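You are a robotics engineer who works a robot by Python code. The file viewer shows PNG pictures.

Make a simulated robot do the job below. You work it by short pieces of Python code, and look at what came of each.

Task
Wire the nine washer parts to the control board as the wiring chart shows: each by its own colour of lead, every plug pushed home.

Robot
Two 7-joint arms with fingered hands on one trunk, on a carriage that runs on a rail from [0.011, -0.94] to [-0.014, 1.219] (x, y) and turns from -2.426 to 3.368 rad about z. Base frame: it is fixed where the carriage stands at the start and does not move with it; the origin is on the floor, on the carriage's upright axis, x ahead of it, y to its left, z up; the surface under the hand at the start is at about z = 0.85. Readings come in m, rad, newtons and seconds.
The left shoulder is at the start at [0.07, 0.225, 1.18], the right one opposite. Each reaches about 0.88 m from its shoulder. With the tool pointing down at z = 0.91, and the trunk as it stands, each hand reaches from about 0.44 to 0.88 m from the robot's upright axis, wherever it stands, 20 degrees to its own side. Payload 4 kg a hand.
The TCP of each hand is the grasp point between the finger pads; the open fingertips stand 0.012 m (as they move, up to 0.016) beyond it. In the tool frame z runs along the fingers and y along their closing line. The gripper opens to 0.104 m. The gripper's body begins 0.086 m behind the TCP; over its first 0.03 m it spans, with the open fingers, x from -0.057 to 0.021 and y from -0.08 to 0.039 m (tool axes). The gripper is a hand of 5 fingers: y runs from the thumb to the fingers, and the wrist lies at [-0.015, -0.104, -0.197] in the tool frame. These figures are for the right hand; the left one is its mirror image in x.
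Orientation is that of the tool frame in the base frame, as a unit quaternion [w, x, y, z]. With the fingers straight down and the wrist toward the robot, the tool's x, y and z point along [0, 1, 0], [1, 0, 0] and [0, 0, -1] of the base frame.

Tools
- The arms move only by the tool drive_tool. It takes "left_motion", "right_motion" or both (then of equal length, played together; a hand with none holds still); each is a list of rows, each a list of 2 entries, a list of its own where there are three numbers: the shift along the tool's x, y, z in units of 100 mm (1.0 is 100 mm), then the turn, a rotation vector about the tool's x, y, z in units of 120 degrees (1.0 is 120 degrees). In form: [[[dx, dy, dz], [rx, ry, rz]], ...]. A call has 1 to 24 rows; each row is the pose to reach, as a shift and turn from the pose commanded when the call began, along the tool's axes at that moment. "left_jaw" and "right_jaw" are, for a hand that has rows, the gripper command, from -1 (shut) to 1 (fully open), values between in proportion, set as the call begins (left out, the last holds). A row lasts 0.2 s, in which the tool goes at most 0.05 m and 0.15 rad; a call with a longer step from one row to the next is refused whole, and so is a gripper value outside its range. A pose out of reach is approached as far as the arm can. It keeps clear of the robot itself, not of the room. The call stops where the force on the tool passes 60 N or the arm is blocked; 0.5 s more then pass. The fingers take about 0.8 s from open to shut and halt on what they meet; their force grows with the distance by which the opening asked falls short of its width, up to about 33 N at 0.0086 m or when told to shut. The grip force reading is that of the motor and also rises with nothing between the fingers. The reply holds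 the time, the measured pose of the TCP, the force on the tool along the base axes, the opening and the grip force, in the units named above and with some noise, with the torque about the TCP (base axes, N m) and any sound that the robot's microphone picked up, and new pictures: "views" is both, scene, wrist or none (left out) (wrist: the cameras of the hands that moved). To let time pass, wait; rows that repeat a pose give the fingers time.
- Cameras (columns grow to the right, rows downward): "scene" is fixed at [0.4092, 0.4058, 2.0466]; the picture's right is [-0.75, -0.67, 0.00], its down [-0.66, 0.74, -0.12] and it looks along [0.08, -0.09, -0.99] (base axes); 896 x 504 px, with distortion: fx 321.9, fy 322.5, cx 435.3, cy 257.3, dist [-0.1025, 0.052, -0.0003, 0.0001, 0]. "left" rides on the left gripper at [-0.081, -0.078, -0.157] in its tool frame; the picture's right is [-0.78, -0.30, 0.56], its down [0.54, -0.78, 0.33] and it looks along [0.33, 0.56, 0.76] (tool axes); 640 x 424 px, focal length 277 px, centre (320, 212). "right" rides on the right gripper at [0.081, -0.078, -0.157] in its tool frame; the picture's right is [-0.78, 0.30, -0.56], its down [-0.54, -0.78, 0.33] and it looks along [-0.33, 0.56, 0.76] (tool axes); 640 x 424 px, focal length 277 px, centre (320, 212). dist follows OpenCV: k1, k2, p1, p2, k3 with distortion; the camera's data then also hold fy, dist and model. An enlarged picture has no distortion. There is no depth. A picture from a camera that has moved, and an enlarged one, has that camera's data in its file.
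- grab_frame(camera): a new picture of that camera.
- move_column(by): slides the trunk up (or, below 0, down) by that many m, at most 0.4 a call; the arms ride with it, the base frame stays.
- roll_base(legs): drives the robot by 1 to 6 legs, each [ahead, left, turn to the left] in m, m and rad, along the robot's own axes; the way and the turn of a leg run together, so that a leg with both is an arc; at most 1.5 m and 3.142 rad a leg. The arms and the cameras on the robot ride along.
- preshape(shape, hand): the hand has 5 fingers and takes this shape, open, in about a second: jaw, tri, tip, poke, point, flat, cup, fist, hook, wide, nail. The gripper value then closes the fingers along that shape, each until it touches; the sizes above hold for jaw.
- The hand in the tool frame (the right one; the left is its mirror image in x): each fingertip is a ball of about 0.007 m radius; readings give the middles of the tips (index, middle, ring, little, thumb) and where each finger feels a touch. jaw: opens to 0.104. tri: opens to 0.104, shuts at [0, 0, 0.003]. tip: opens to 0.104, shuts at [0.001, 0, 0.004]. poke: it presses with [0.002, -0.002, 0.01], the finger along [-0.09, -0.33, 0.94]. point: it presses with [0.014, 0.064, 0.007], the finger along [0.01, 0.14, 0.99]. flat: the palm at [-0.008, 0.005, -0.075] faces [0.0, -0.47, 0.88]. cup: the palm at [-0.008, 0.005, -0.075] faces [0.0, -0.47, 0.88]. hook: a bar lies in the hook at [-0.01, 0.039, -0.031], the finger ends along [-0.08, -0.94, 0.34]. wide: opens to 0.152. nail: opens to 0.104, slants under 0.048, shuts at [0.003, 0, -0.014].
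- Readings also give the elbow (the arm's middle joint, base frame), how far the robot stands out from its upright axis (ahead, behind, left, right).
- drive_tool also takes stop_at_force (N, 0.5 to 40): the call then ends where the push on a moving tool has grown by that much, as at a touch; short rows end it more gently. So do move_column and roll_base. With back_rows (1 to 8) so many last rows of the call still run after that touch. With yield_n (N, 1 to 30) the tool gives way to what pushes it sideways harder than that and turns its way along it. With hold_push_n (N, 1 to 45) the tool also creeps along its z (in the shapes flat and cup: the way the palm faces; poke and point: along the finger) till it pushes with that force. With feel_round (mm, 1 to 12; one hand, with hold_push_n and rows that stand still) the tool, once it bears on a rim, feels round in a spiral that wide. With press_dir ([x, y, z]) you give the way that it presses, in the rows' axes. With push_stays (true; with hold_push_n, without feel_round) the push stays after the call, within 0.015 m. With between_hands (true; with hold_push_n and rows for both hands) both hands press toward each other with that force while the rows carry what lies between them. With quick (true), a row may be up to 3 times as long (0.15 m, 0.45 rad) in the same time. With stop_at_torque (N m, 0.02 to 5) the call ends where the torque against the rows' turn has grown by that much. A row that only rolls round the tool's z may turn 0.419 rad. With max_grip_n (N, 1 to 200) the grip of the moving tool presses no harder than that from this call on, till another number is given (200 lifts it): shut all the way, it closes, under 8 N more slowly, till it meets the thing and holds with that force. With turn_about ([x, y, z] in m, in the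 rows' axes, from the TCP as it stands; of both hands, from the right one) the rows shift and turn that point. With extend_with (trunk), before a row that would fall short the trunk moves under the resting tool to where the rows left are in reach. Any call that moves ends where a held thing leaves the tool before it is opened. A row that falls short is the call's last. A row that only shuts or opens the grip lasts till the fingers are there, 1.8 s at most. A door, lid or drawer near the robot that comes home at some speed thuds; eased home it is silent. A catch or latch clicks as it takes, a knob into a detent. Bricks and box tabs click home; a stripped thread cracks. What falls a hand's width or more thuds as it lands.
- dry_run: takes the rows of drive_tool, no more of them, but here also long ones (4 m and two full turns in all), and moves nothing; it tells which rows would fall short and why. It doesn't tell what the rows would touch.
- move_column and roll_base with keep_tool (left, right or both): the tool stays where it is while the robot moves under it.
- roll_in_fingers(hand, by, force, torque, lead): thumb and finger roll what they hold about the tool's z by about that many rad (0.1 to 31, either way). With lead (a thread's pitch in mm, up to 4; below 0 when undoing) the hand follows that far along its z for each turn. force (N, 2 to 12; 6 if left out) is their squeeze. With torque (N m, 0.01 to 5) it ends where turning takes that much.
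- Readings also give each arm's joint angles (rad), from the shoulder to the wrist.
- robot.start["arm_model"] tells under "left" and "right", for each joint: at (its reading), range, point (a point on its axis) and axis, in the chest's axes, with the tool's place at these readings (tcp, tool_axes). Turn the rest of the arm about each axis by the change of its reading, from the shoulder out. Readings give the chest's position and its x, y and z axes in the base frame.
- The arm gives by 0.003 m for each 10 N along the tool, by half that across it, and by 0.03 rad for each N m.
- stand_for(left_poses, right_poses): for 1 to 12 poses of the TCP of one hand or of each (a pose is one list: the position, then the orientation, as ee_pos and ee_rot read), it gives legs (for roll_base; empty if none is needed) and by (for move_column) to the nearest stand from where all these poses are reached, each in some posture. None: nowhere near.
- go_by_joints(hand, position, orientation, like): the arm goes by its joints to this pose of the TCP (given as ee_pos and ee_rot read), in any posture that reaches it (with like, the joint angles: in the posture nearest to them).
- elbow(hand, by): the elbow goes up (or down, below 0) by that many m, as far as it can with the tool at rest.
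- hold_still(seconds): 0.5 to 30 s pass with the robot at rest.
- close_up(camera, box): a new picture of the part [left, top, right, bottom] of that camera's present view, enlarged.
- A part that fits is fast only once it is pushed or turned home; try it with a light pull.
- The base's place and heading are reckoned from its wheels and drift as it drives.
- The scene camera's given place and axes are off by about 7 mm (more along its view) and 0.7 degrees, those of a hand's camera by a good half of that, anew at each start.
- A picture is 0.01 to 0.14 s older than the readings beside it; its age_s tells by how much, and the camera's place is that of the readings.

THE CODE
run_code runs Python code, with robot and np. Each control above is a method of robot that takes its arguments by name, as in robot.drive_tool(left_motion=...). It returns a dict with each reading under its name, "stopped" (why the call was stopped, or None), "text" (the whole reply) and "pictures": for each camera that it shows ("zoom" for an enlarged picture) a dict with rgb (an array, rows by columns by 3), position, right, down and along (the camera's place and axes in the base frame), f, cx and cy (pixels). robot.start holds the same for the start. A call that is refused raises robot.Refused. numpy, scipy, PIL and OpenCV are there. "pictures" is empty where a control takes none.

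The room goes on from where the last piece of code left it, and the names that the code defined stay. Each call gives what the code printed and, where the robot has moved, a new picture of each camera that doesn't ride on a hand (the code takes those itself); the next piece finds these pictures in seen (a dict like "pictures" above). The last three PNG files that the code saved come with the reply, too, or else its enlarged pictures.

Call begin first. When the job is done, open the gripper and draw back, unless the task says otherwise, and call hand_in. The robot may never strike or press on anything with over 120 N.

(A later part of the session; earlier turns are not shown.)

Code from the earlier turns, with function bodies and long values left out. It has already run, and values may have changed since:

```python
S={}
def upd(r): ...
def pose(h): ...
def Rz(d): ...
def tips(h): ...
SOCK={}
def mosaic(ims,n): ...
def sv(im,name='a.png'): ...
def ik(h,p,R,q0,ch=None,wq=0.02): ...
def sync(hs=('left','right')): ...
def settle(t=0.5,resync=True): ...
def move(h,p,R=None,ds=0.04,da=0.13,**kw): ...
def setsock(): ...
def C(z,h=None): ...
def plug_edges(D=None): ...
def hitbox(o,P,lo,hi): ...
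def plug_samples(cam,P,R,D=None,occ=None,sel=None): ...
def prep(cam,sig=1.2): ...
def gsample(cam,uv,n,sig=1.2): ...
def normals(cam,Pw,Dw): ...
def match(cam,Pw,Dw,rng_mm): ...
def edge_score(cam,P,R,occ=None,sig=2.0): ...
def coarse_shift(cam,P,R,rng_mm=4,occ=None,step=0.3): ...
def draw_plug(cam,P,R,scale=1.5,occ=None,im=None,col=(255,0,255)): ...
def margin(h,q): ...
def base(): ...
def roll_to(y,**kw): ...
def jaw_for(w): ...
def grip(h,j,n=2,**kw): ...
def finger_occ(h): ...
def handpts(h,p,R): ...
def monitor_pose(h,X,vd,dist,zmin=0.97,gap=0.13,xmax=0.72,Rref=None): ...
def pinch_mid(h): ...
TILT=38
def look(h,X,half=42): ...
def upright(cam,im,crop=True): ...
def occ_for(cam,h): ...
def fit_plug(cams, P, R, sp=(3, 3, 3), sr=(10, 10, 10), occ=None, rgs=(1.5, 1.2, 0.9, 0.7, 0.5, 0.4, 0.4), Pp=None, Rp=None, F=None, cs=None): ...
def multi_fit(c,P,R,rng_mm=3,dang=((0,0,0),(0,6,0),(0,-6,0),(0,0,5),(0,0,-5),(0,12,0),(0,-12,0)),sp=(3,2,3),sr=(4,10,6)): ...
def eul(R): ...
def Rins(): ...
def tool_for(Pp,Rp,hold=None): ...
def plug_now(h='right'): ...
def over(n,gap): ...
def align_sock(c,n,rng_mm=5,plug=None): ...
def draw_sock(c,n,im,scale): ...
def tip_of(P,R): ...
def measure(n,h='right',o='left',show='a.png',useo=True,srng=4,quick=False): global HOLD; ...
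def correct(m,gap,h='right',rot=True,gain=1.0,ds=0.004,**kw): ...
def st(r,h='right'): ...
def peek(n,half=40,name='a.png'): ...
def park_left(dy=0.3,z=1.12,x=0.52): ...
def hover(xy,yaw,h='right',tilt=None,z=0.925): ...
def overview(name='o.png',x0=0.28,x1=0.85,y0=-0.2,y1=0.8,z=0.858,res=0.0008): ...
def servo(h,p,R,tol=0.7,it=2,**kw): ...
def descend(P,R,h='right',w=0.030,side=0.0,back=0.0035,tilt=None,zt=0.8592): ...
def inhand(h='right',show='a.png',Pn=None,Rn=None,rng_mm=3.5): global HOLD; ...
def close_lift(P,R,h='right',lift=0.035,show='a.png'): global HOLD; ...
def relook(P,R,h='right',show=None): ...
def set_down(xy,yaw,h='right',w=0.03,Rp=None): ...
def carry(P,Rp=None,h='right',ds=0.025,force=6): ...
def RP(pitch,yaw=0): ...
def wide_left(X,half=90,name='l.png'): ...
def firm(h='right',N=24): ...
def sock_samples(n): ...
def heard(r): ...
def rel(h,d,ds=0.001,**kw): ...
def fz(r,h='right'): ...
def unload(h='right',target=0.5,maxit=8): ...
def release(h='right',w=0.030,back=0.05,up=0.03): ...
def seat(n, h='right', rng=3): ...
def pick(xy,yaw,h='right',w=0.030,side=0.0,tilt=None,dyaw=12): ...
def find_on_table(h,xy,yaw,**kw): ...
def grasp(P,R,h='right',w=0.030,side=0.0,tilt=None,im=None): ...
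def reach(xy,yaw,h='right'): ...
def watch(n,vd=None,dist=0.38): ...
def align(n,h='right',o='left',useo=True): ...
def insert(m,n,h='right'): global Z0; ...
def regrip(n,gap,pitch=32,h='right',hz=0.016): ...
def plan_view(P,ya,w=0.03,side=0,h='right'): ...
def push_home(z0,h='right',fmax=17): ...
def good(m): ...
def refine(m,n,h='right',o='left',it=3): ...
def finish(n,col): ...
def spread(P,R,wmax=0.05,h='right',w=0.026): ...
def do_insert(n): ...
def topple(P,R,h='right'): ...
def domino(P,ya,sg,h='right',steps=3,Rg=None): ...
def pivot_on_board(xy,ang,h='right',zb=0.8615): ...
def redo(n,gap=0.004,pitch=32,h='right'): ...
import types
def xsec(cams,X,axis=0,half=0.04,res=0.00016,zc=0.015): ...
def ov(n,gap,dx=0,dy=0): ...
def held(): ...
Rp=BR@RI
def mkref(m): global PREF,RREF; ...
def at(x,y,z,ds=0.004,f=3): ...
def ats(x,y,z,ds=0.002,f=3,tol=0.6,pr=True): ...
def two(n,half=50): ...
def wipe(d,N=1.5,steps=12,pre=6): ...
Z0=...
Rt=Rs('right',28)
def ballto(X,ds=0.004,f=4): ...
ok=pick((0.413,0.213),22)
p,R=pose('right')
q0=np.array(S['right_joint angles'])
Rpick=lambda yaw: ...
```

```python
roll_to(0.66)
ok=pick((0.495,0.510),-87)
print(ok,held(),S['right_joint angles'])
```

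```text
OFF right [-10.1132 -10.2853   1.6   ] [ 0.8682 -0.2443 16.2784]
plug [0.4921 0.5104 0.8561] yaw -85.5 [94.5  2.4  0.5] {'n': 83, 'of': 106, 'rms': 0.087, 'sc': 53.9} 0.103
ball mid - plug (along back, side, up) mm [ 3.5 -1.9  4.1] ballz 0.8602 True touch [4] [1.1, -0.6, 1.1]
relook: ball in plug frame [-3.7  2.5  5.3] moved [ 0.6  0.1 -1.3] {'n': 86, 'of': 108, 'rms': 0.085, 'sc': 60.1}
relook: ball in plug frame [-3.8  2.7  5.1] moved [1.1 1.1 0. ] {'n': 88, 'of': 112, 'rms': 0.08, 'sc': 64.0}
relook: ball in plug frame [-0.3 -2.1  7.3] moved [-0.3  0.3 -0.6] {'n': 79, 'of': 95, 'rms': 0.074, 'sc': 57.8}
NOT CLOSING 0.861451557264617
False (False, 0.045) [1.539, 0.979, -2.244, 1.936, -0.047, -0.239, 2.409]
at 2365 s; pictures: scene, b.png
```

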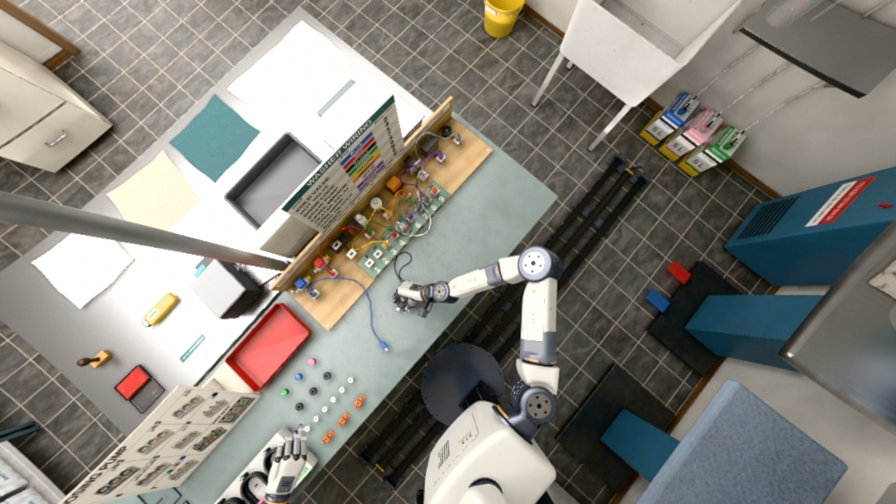

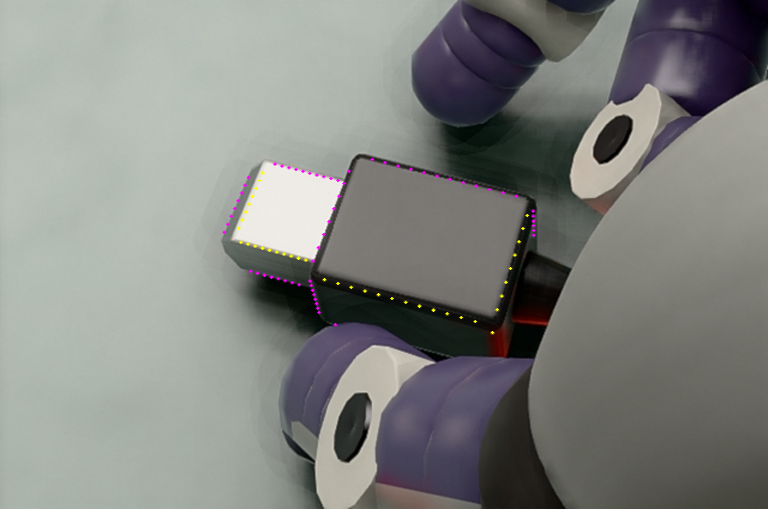

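```python
settle(0.5)
r=rel('right',[0,0,-0.005],0.0007,stop_at_force=2.5,hold=2,quiet=True); st(r); print(S['right_touch'])
P_,R_=LASTP
out=relook(P_,R_,show='a.png')
print(type(out), [np.round(o,4) if isinstance(o,np.ndarray) else type(o) for o in out] if isinstance(out,tuple) else out)
T=np.array(tips('right')); print(T[0],T[4])
```

```text
pos [0.4961, 0.5093, 0.8629] F [0.7, -0.2, 2.0] None M [-0.01, 0.02, -0.04] w 0.0298 0.1 []
[None, None, None, None, [-0.0057, -0.0242, 0.0106]]
relook: ball in plug frame [-1.4 -2.2  6.8] moved [-0.6  0.3 -0.2] {'n': 78, 'of': 101, 'rms': 0.077, 'sc': 59.0}
<class 'tuple'> [array([0.493 , 0.5122, 0.854 ]), array([[-0.0651, -0.9977,  0.0162],
       [ 0.9975, -0.0647,  0.0272],
       [-0.0261,  0.0179,  0.9995]])]
[0.5178 0.5137 0.8603] [0.4731 0.5086 0.8612]
at 2367 s; pictures: scene, a.png
```

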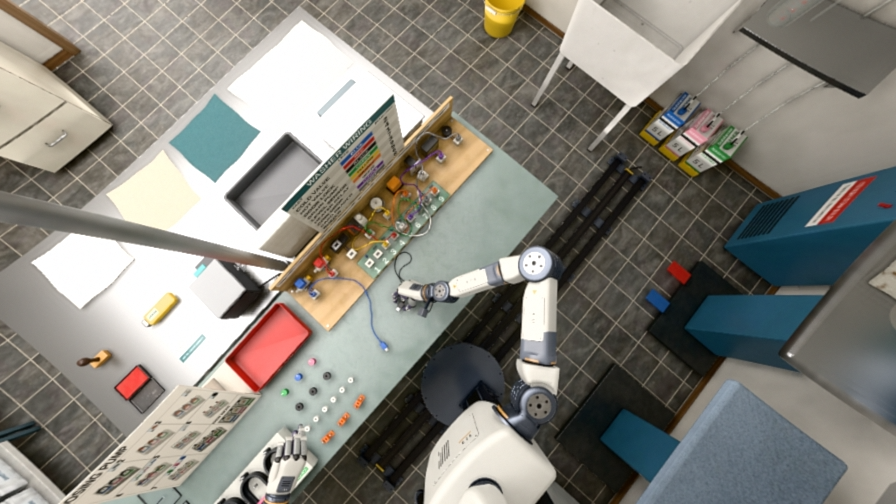

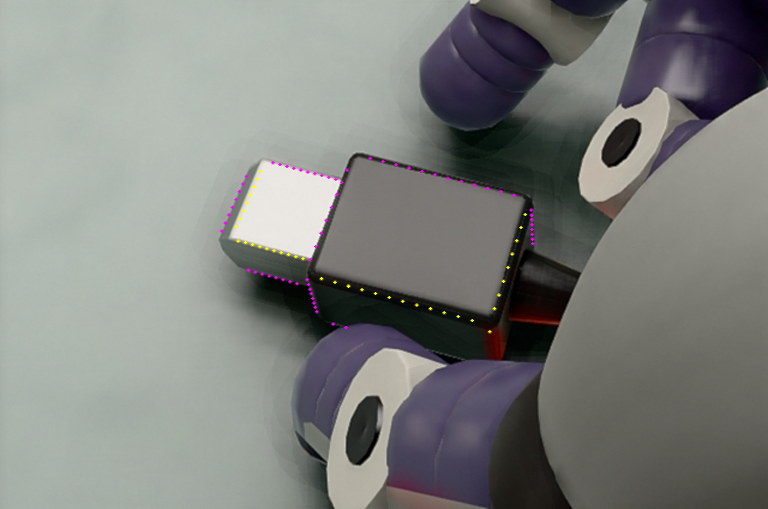

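```python
rel('right',[-0.0015,0,0.0007],0.001)
close_lift(out[0],out[1],lift=0.015,show='a.png')
print(held())
if held()[0]:
    for yw,xy in ((-60,(0.48,0.52)),(-35,(0.465,0.53)),(-10,(0.455,0.535))):
        carry(np.array([xy[0],xy[1],0.873]),RP(0,yw)); print(S['right_joint angles'],held())
    overview(y0=0.0,y1=0.8)
```

```text
in hand: ball in plug frame mm [-1.2  2.8  7.2] axis in tool [ 0.786 -0.045  0.617] wide [-0.018 -0.999 -0.05 ] {'n': 67, 'of': 85, 'rms': 0.064, 'sc': 55.3} w 0.0113 23.8
(True, 0.0256)
[1.674, 0.925, -2.344, 1.81, -0.065, 0.197, 2.255] (True, 0.0255)
[1.625, 0.799, -2.264, 1.59, -0.232, 0.644, 2.206] (True, 0.0258)
[1.578, 0.606, -2.224, 1.346, -0.298, 1.044, 2.044] (True, 0.0258)
at 2377 s; pictures: scene, a.png, o.png
```

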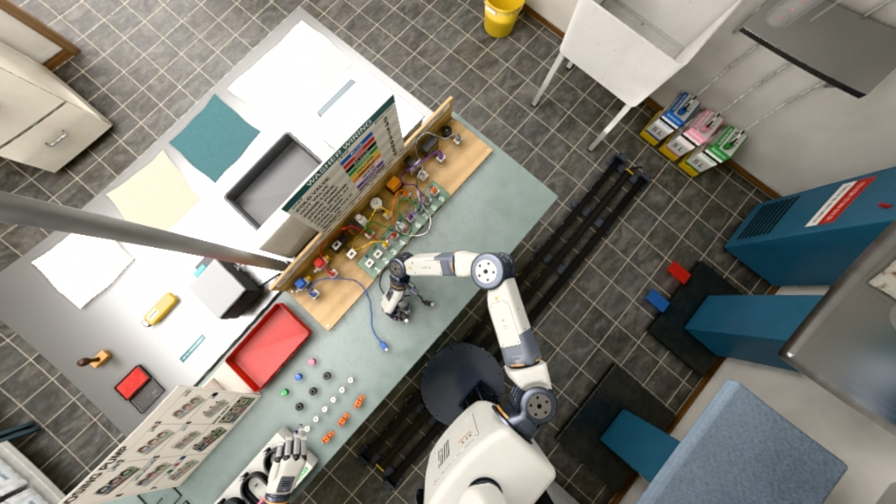

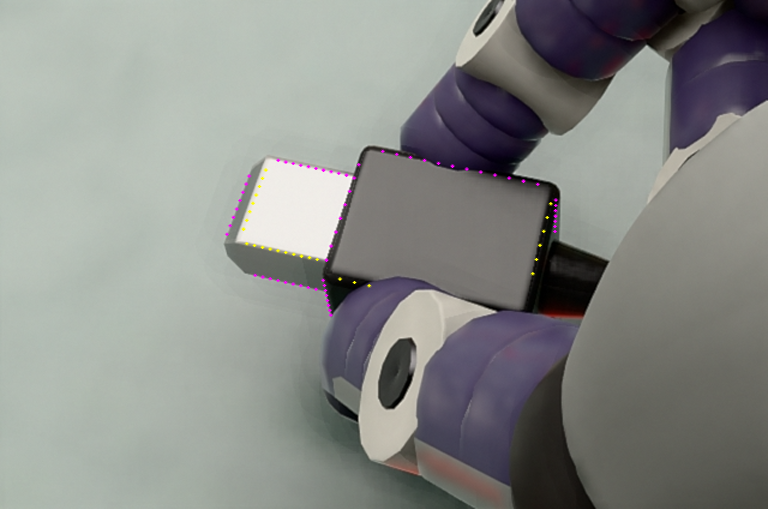

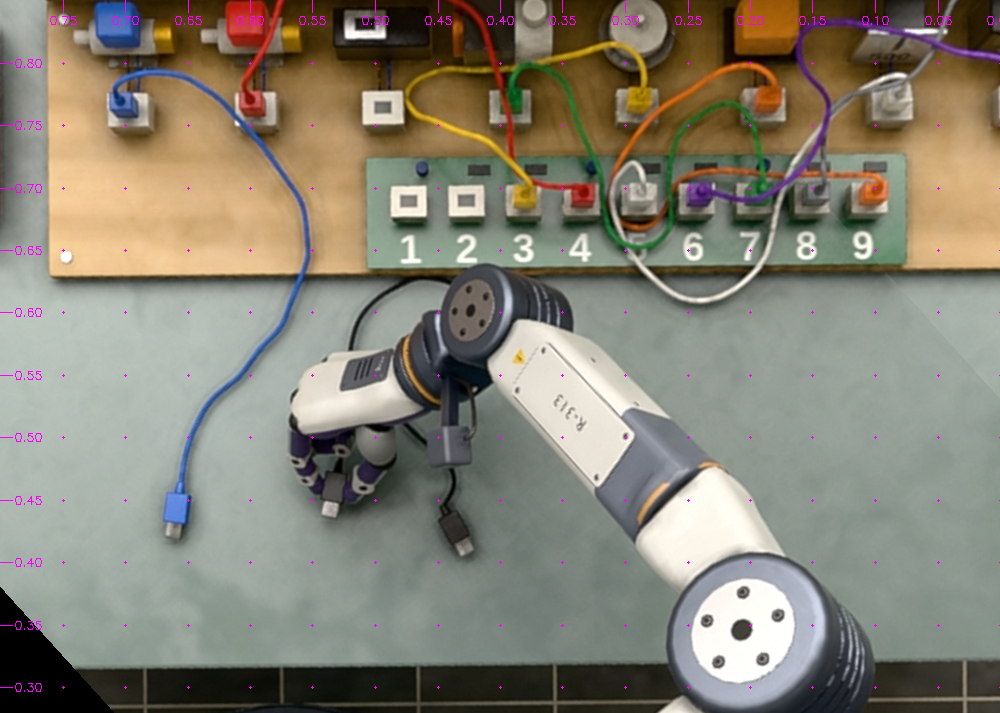

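```python
set_down((0.45,0.54),-12)
p,R=pose('right')
move('right',p+[0.02,0,0.05],R)
print(S['right_elbow'])
upd(robot.elbow(hand='right',by=-0.08)); settle(0.5)
print(S['right_elbow'],S['right_joint angles'])
hover((0.45,0.54),-25)
P_,R_,ya,im=find_on_table('right',(0.45,0.54),-25,dyaw=30)
```

```text
[0.346, 0.2399, 1.2399]
[0.3241, 0.2192, 1.1675] [1.367, 0.721, -1.667, 1.381, -0.728, 1.211, 2.414]
plug [0.4467 0.538  0.8558] yaw -42.0 [138.    5.   -2.5] {'n': 89, 'of': 112, 'rms': 0.101, 'sc': 61.5} 0.119
at 2389 s; pictures: scene, a.png
```

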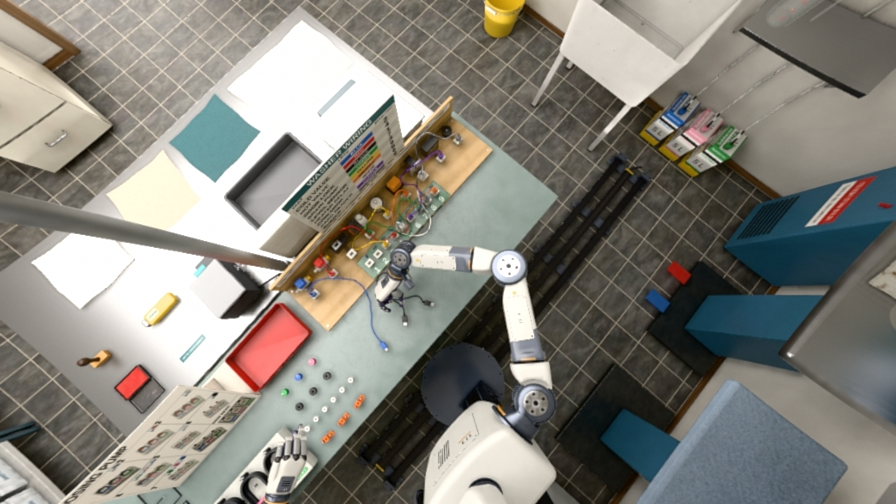

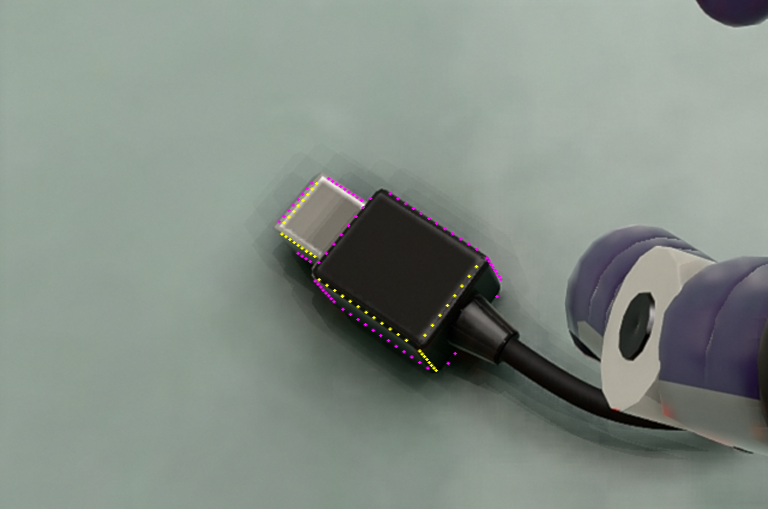

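```python
ok=pick((0.4467,0.538),-42)
print(ok,held(),S['right_joint angles'])
```

```text
plug [0.4487 0.5371 0.8557] yaw -41.7 [138.3   1.8   0. ] {'n': 99, 'of': 108, 'rms': 0.095, 'sc': 59.5} 0.122
ball mid - plug (along back, side, up) mm [0.9 0.7 4.9] ballz 0.8607 True touch [] [0.0, 0.1, 1.5]
relook: ball in plug frame [-3.6 -0.3  6. ] moved [-1.5  2.  -1.2] {'n': 88, 'of': 106, 'rms': 0.082, 'sc': 62.6}
in hand: ball in plug frame mm [-2.   0.8  5.9] axis in tool [0.785 0.001 0.619] wide [-0.003 -1.     0.005] {'n': 66, 'of': 85, 'rms': 0.064, 'sc': 57.2} w 0.013 11.2
True (True, 0.0278) [1.306, 0.953, -1.763, 1.728, -0.857, 0.67, 2.745]
at 2402 s; pictures: scene, b.png
```

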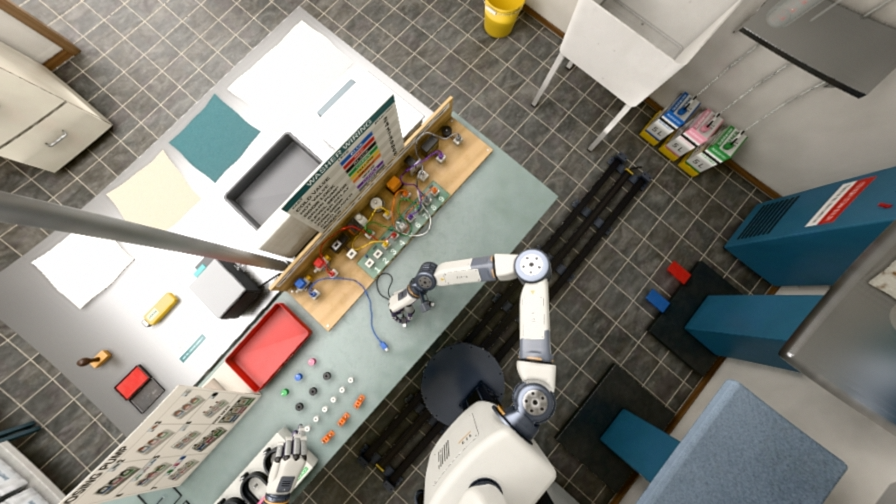

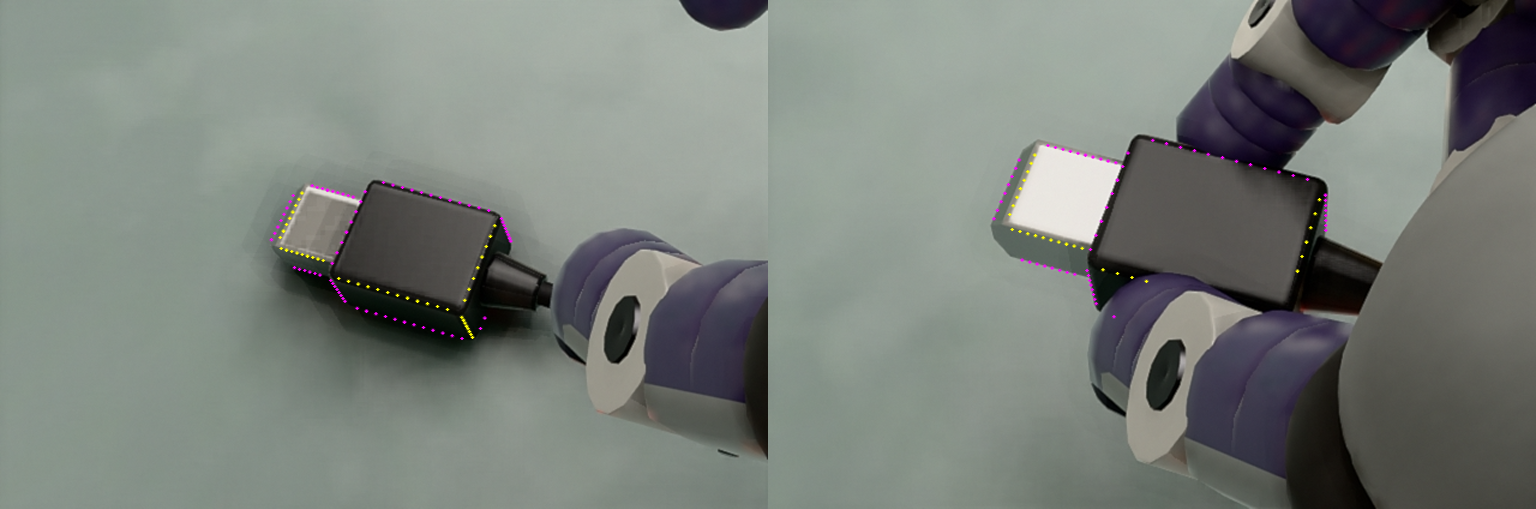

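```python
n='door'
carry(np.array([0.46,0.53,0.90]),RP(0,0))
carry(np.array([0.48,0.53,0.96]),RP(25,0)); print(S['right_joint angles'])
carry(np.array([0.56,0.52,1.01]),RP(90)); print(S['right_joint angles'])
roll_to(0.595,keep_tool='right'); settle()
carry(np.array([0.68,0.51,0.975]),Rp,force=None,ds=0.015)
carry(over(n,0.05),Rp,force=None,ds=0.01)
overview(y0=0.1,y1=0.9)
watch(n)
wide_left(SOCK[n]+[-0.04,-0.0,0.03],120)
peek(n,half=80)
```

```text
[1.499, 0.784, -1.658, 1.62, -1.0, 1.129, 2.311]
[1.386, 1.058, -1.606, 2.138, -2.382, 0.511, 2.745]
monitor (0, -30, 40) [0.7298 0.6771 1.0256] [ 1.26  0.64 -1.38  1.23 -0.6   0.46  1.26]
at 2425 s; pictures: scene, o.png, l.png, a.png
```

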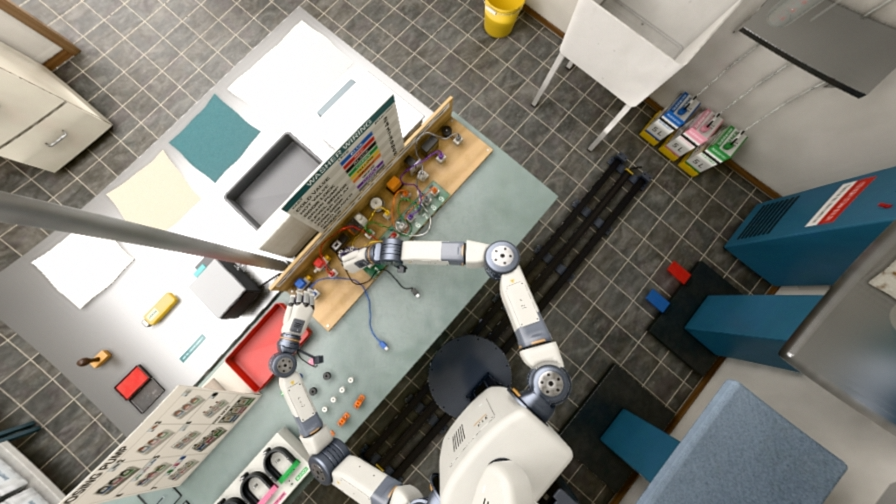

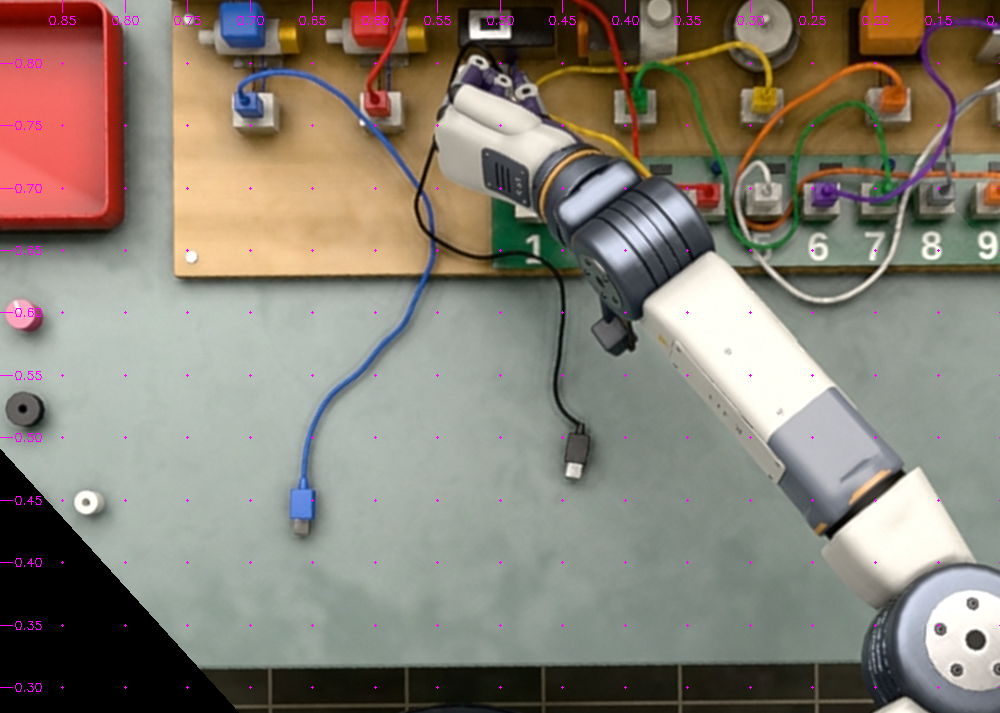

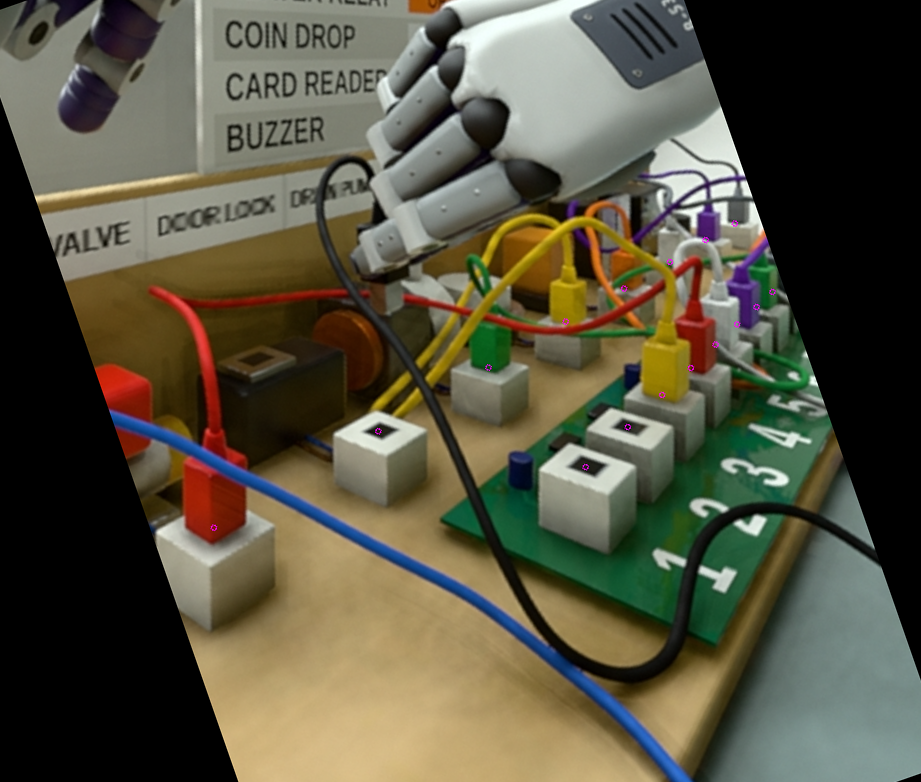

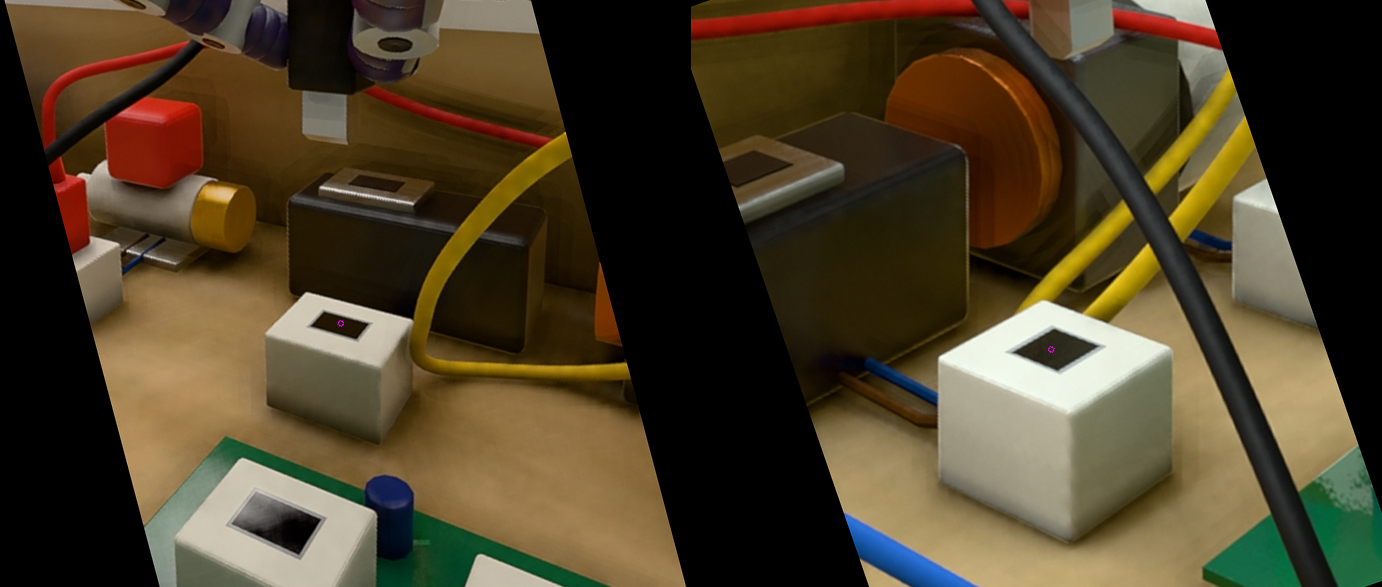

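```python
m=align(n); m=refine(m,n); print(good(m))
```

```text
in hand: ball in plug frame mm [-3.   2.2  8.4] axis in tool [ 0.814 -0.017  0.58 ] wide [-0.021 -1.    -0.   ] {'n': 70, 'of': 83, 'rms': 0.095, 'sc': 53.1} w 0.0124 10.9
door tip off mm [-3.54 -4.08 12.58] ang [-0.2  0.4 -3.8] {'n': 125, 'of': 148, 'rms': 0.084, 'sc': 97.0, 't': np.float64(-1.0)} sock [([-0.6, 0.7, -0.4], 0.23), ([-0.6, -0.6, -0.1], 0.22)]
door tip off mm [-0.21 -0.45  4.37] ang [0.3 0.2 0.7] {'n': 135, 'of': 146, 'rms': 0.096, 'sc': 93.9, 't': np.float64(0.0)} sock [([-0.2, 0.1, -0.9], 0.2), ([-0.5, -0.5, -0.0], 0.19)]
True
at 2429 s; pictures: scene, b.png, a.png
```

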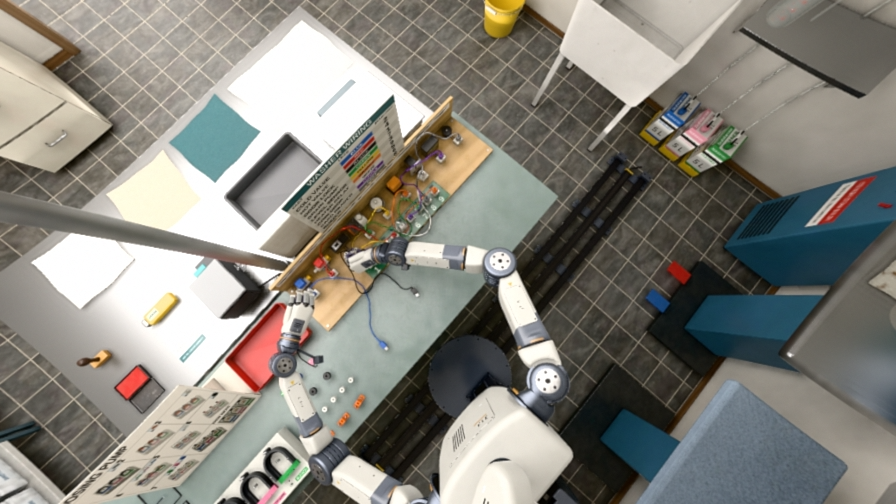

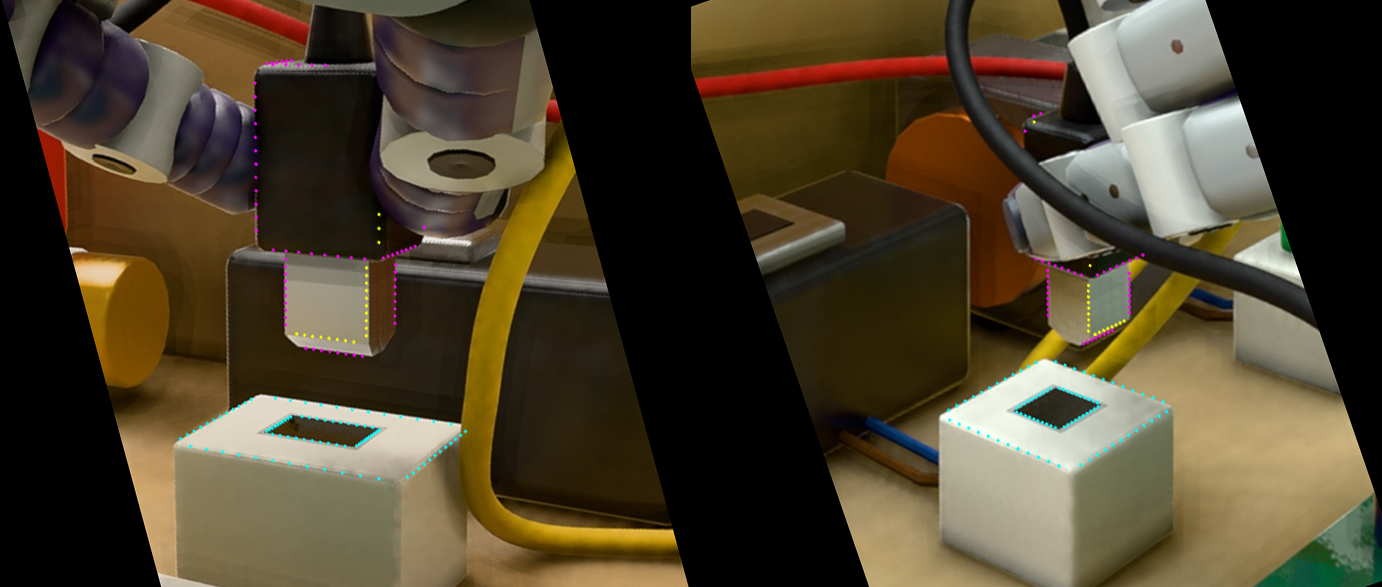

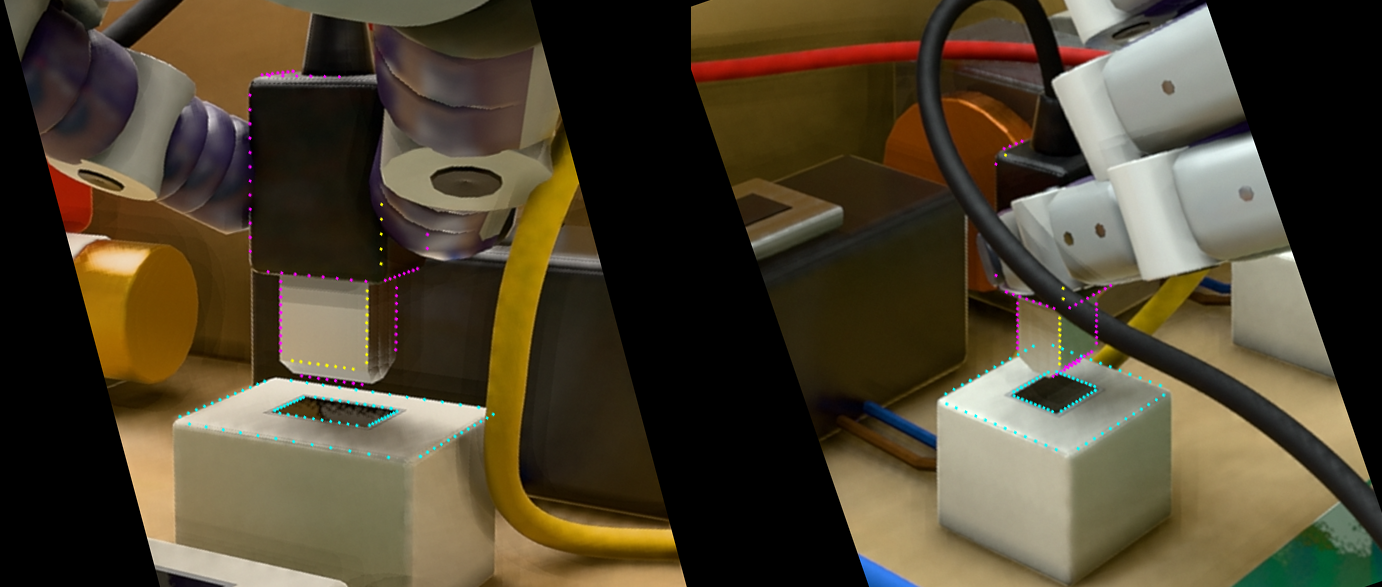

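```python
res=insert(m,n); print(res); peek(n,name='c.png')
```

```text
pos [0.7496, 0.4925, 0.9061] F [-1.0, -0.3, -1.0] None M [0.0, 0.04, -0.03] w 0.0104 23.9 []
entered 5.4
  push depth 7.6 F [-1.9   1.54  4.96] thumb dx -3.6 [] 
  push depth 9.9 F [-1.65  0.4   8.14] thumb dx -5.4 [] 
(False, np.float64(9.90000000000013))
at 2436 s; pictures: scene, c.png
```

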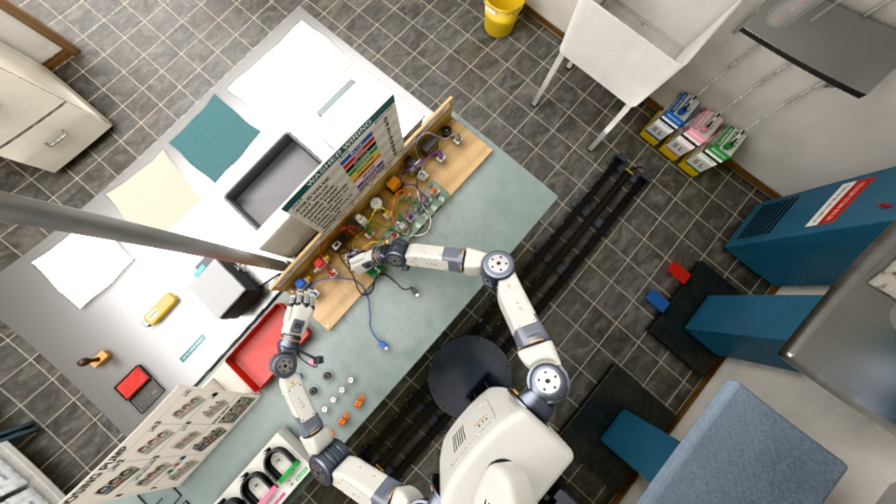

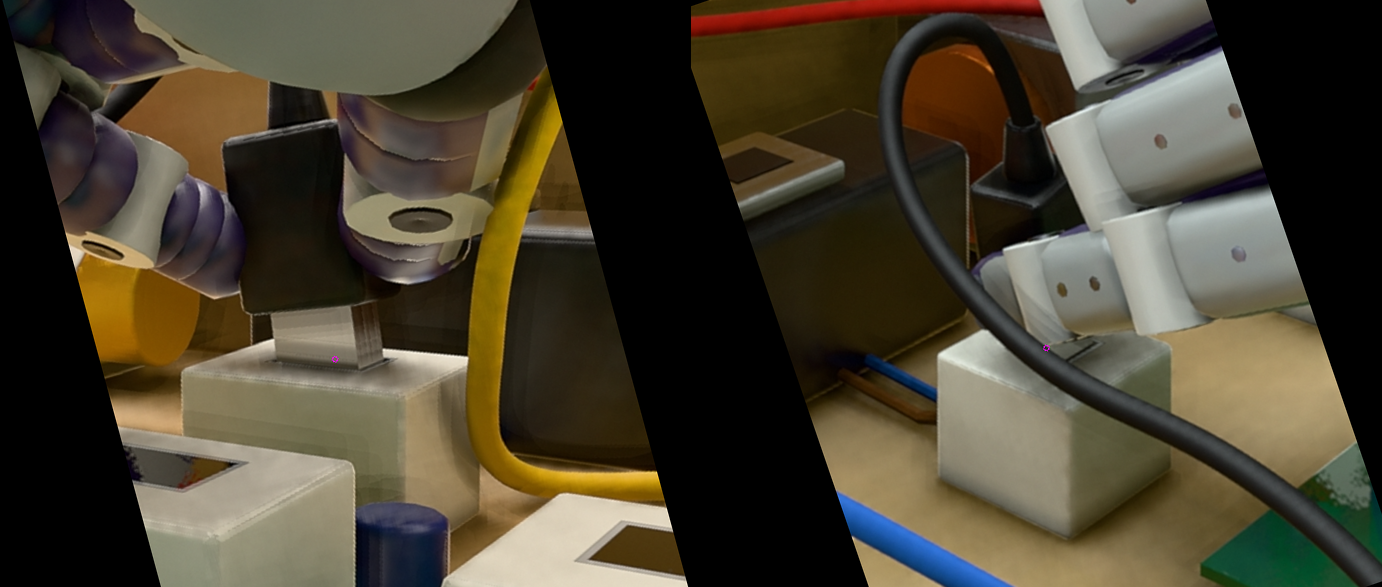

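```python
unload(target=3)
r=rel('right',[-0.0005,-0.0025,0],0.0007,hold=2,stop_at_force=5,quiet=True); st(r)
ims=two(n,42)
r=rel('right',[0,0,-0.004],0.0007,stop_at_force=4,hold=2,quiet=True); st(r)
print('entered',(Z0-pose('right')[0][2])*1000)
peek(n,name='c.png')
sv(mosaic(ims,2),'b.png')
```

```text
unload 0.9017 6.21 []
  unload 0.9026 3.21 []
pos [0.7491, 0.4937, 0.9024] F [0.2, 2.1, 2.5] [0.27, 3.68, 3.2] M [0.01, -0.02, -0.01] w 0.0086 23.9 []
pos [0.7494, 0.4938, 0.902] F [-0.9, 2.9, 4.6] [-0.79, 2.79, 5.54] M [0.09, 0.01, -0.03] w 0.0086 24.0 []
entered 9.500000000000064
at 2442 s; pictures: scene, c.png, b.png
```

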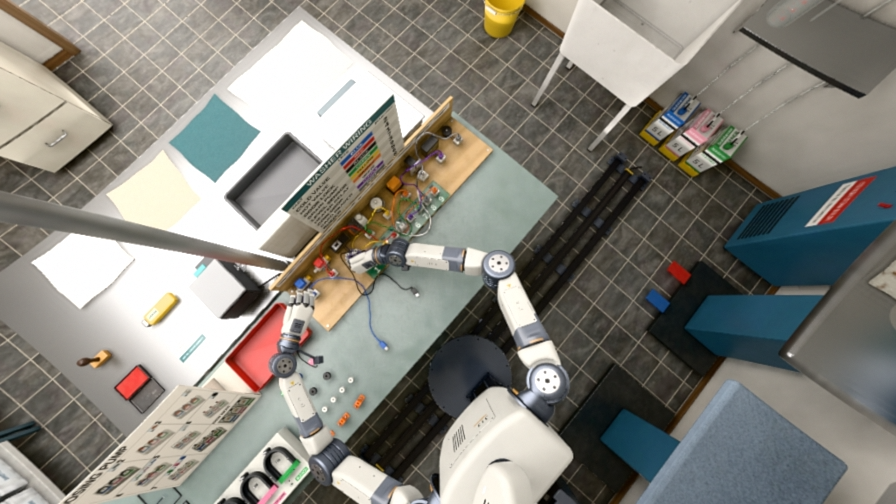

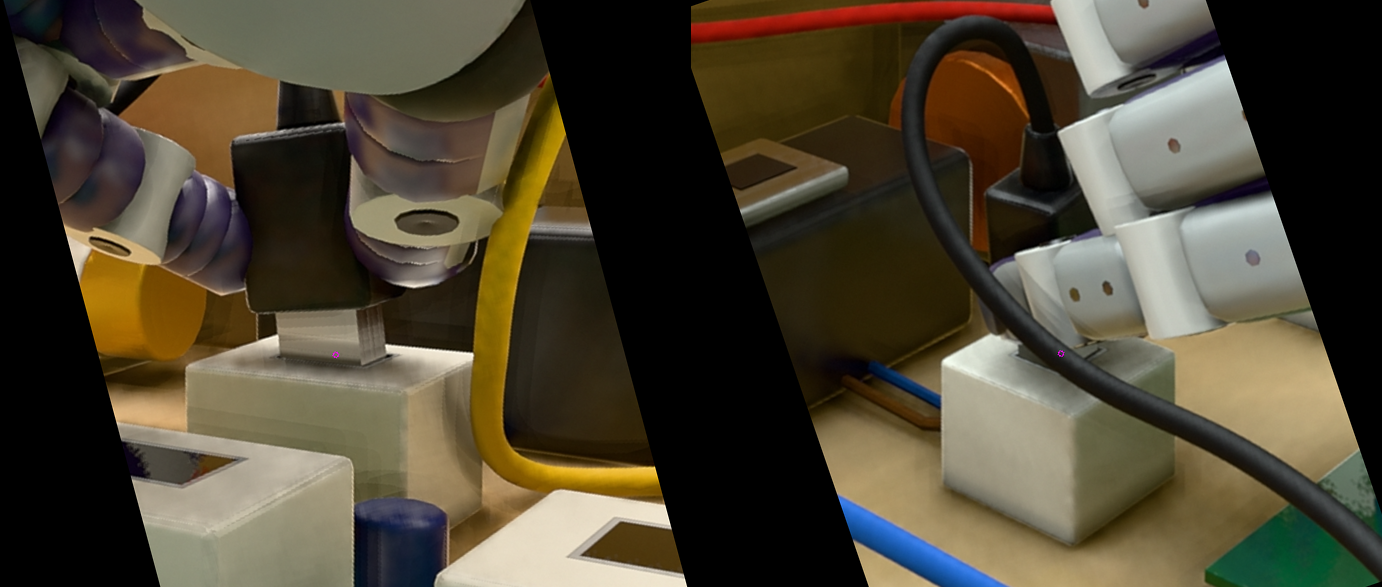

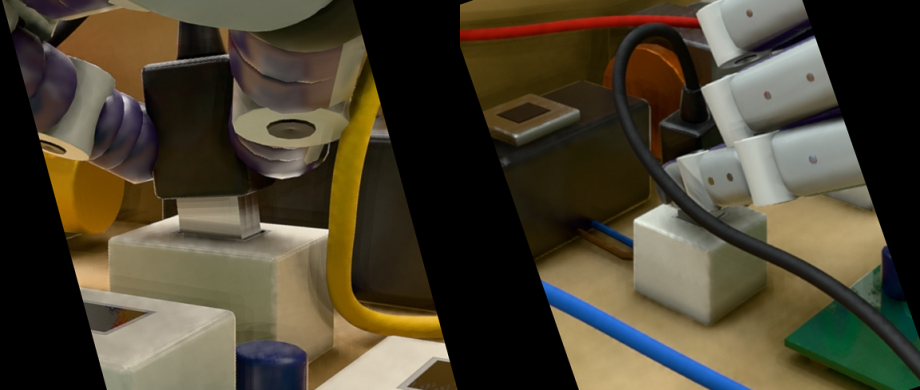

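```python
grip('right',-1,n=4,max_grip_n=7); settle(0.5)
r=rel('right',[0,0,-0.002],0.0007,stop_at_force=2,hold=2,quiet=True); st(r)
sv(mosaic(two(n,42),2),'b.png')
res=redo(n,gap=0.0065); print(res)
peek(n,name='c.png')
```

```text
pos [0.7487, 0.4931, 0.9015] F [-0.8, 1.7, 6.0] [-0.92, 1.24, 6.69] M [0.06, -0.02, 0.01] w 0.0076 6.7 []
  unload 0.9017 5.1 []
  unload 0.9014 3.52 []
  unload 0.9017 2.84 []
  unload 0.9024 2.55 []
  unload 0.9026 1.48 []
relook: ball in plug frame [-5.3  1.4  0.3] moved [-1.8  1.7 -1.7] {'n': 82, 'of': 101, 'rms': 0.099, 'sc': 52.6}
ball-plug base mm [-0.2594 -1.2714  5.3558]
pos [0.7521, 0.4938, 0.9073] F [0.0, 0.0, 1.0] [0.41, 0.2, 0.15] M [0.01, 0.01, -0.02] w 0.0134 26.6 []
  push depth 2.2 F [0.01 0.44 5.69] thumb dx -2.6 [] 
  push depth 3.5 F [-0.76  0.6  10.6 ] thumb dx -0.7 [] 
  push depth 6.8 F [-1.26 -1.54 10.13] thumb dx -1.6 ['heard: snap'] 
  push depth 6.6 F [-1.74 -0.21 14.73] thumb dx -3.3 [] 
(True, np.float64(6.60000000000005))
None
at 2473 s; pictures: scene, b.png, c.png
```

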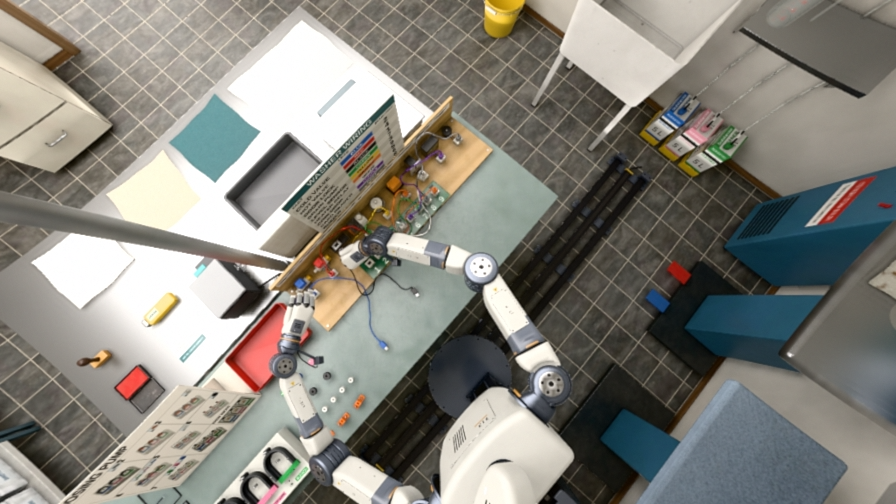

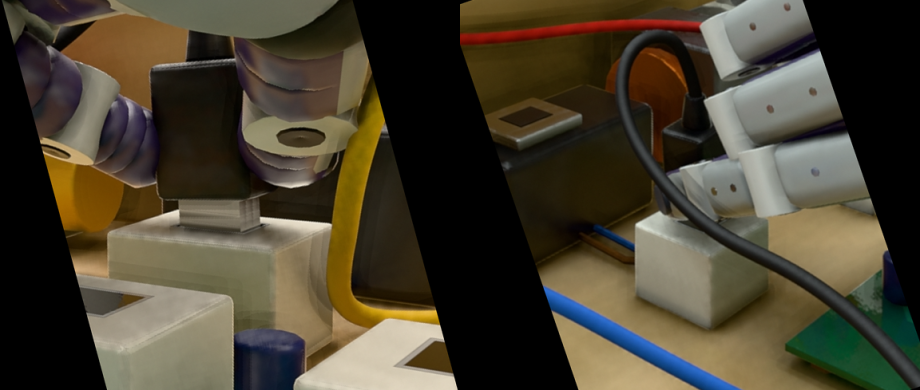

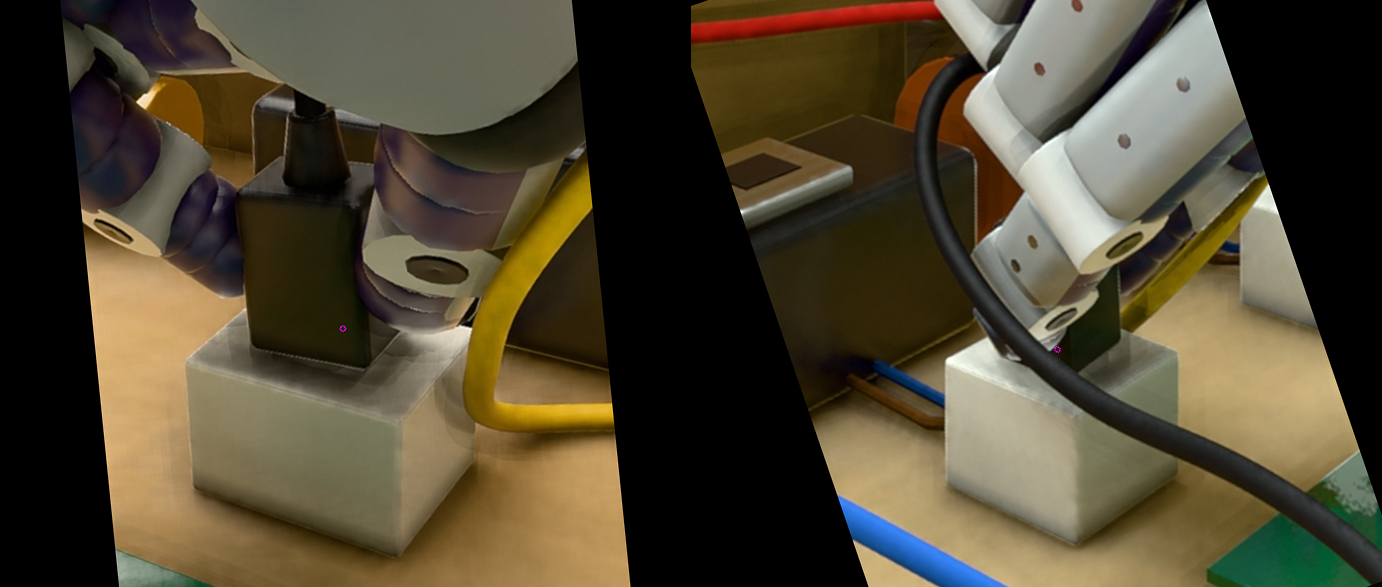

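```python
finish('door','black')
p,R=pose('right')
move('right',p+[-0.04,0,0.06],R)
move('right',np.array([0.50,0.30,1.10]),R)
wide_left(np.array([0.68,0.53,0.89]),150)
park_left(dy=0.27,x=0.45,z=1.15)
overview(y0=0.1,y1=0.9)
```

```text
unload 0.8995 7.69 []
  unload 0.9015 2.91 []
  unload 0.9015 3.01 []
  unload 0.9017 1.06 []
door seat: plug offset mm [-0.3  0.5 -0.5] {'n': 55, 'of': 65, 'rms': 0.089, 'sc': 36.3} 0.15
door seat: plug offset mm [0.4 0.3 0.6] {'n': 55, 'of': 67, 'rms': 0.085, 'sc': 36.9} 0.13
at 2491 s; pictures: scene, a.png, l.png, o.png
```

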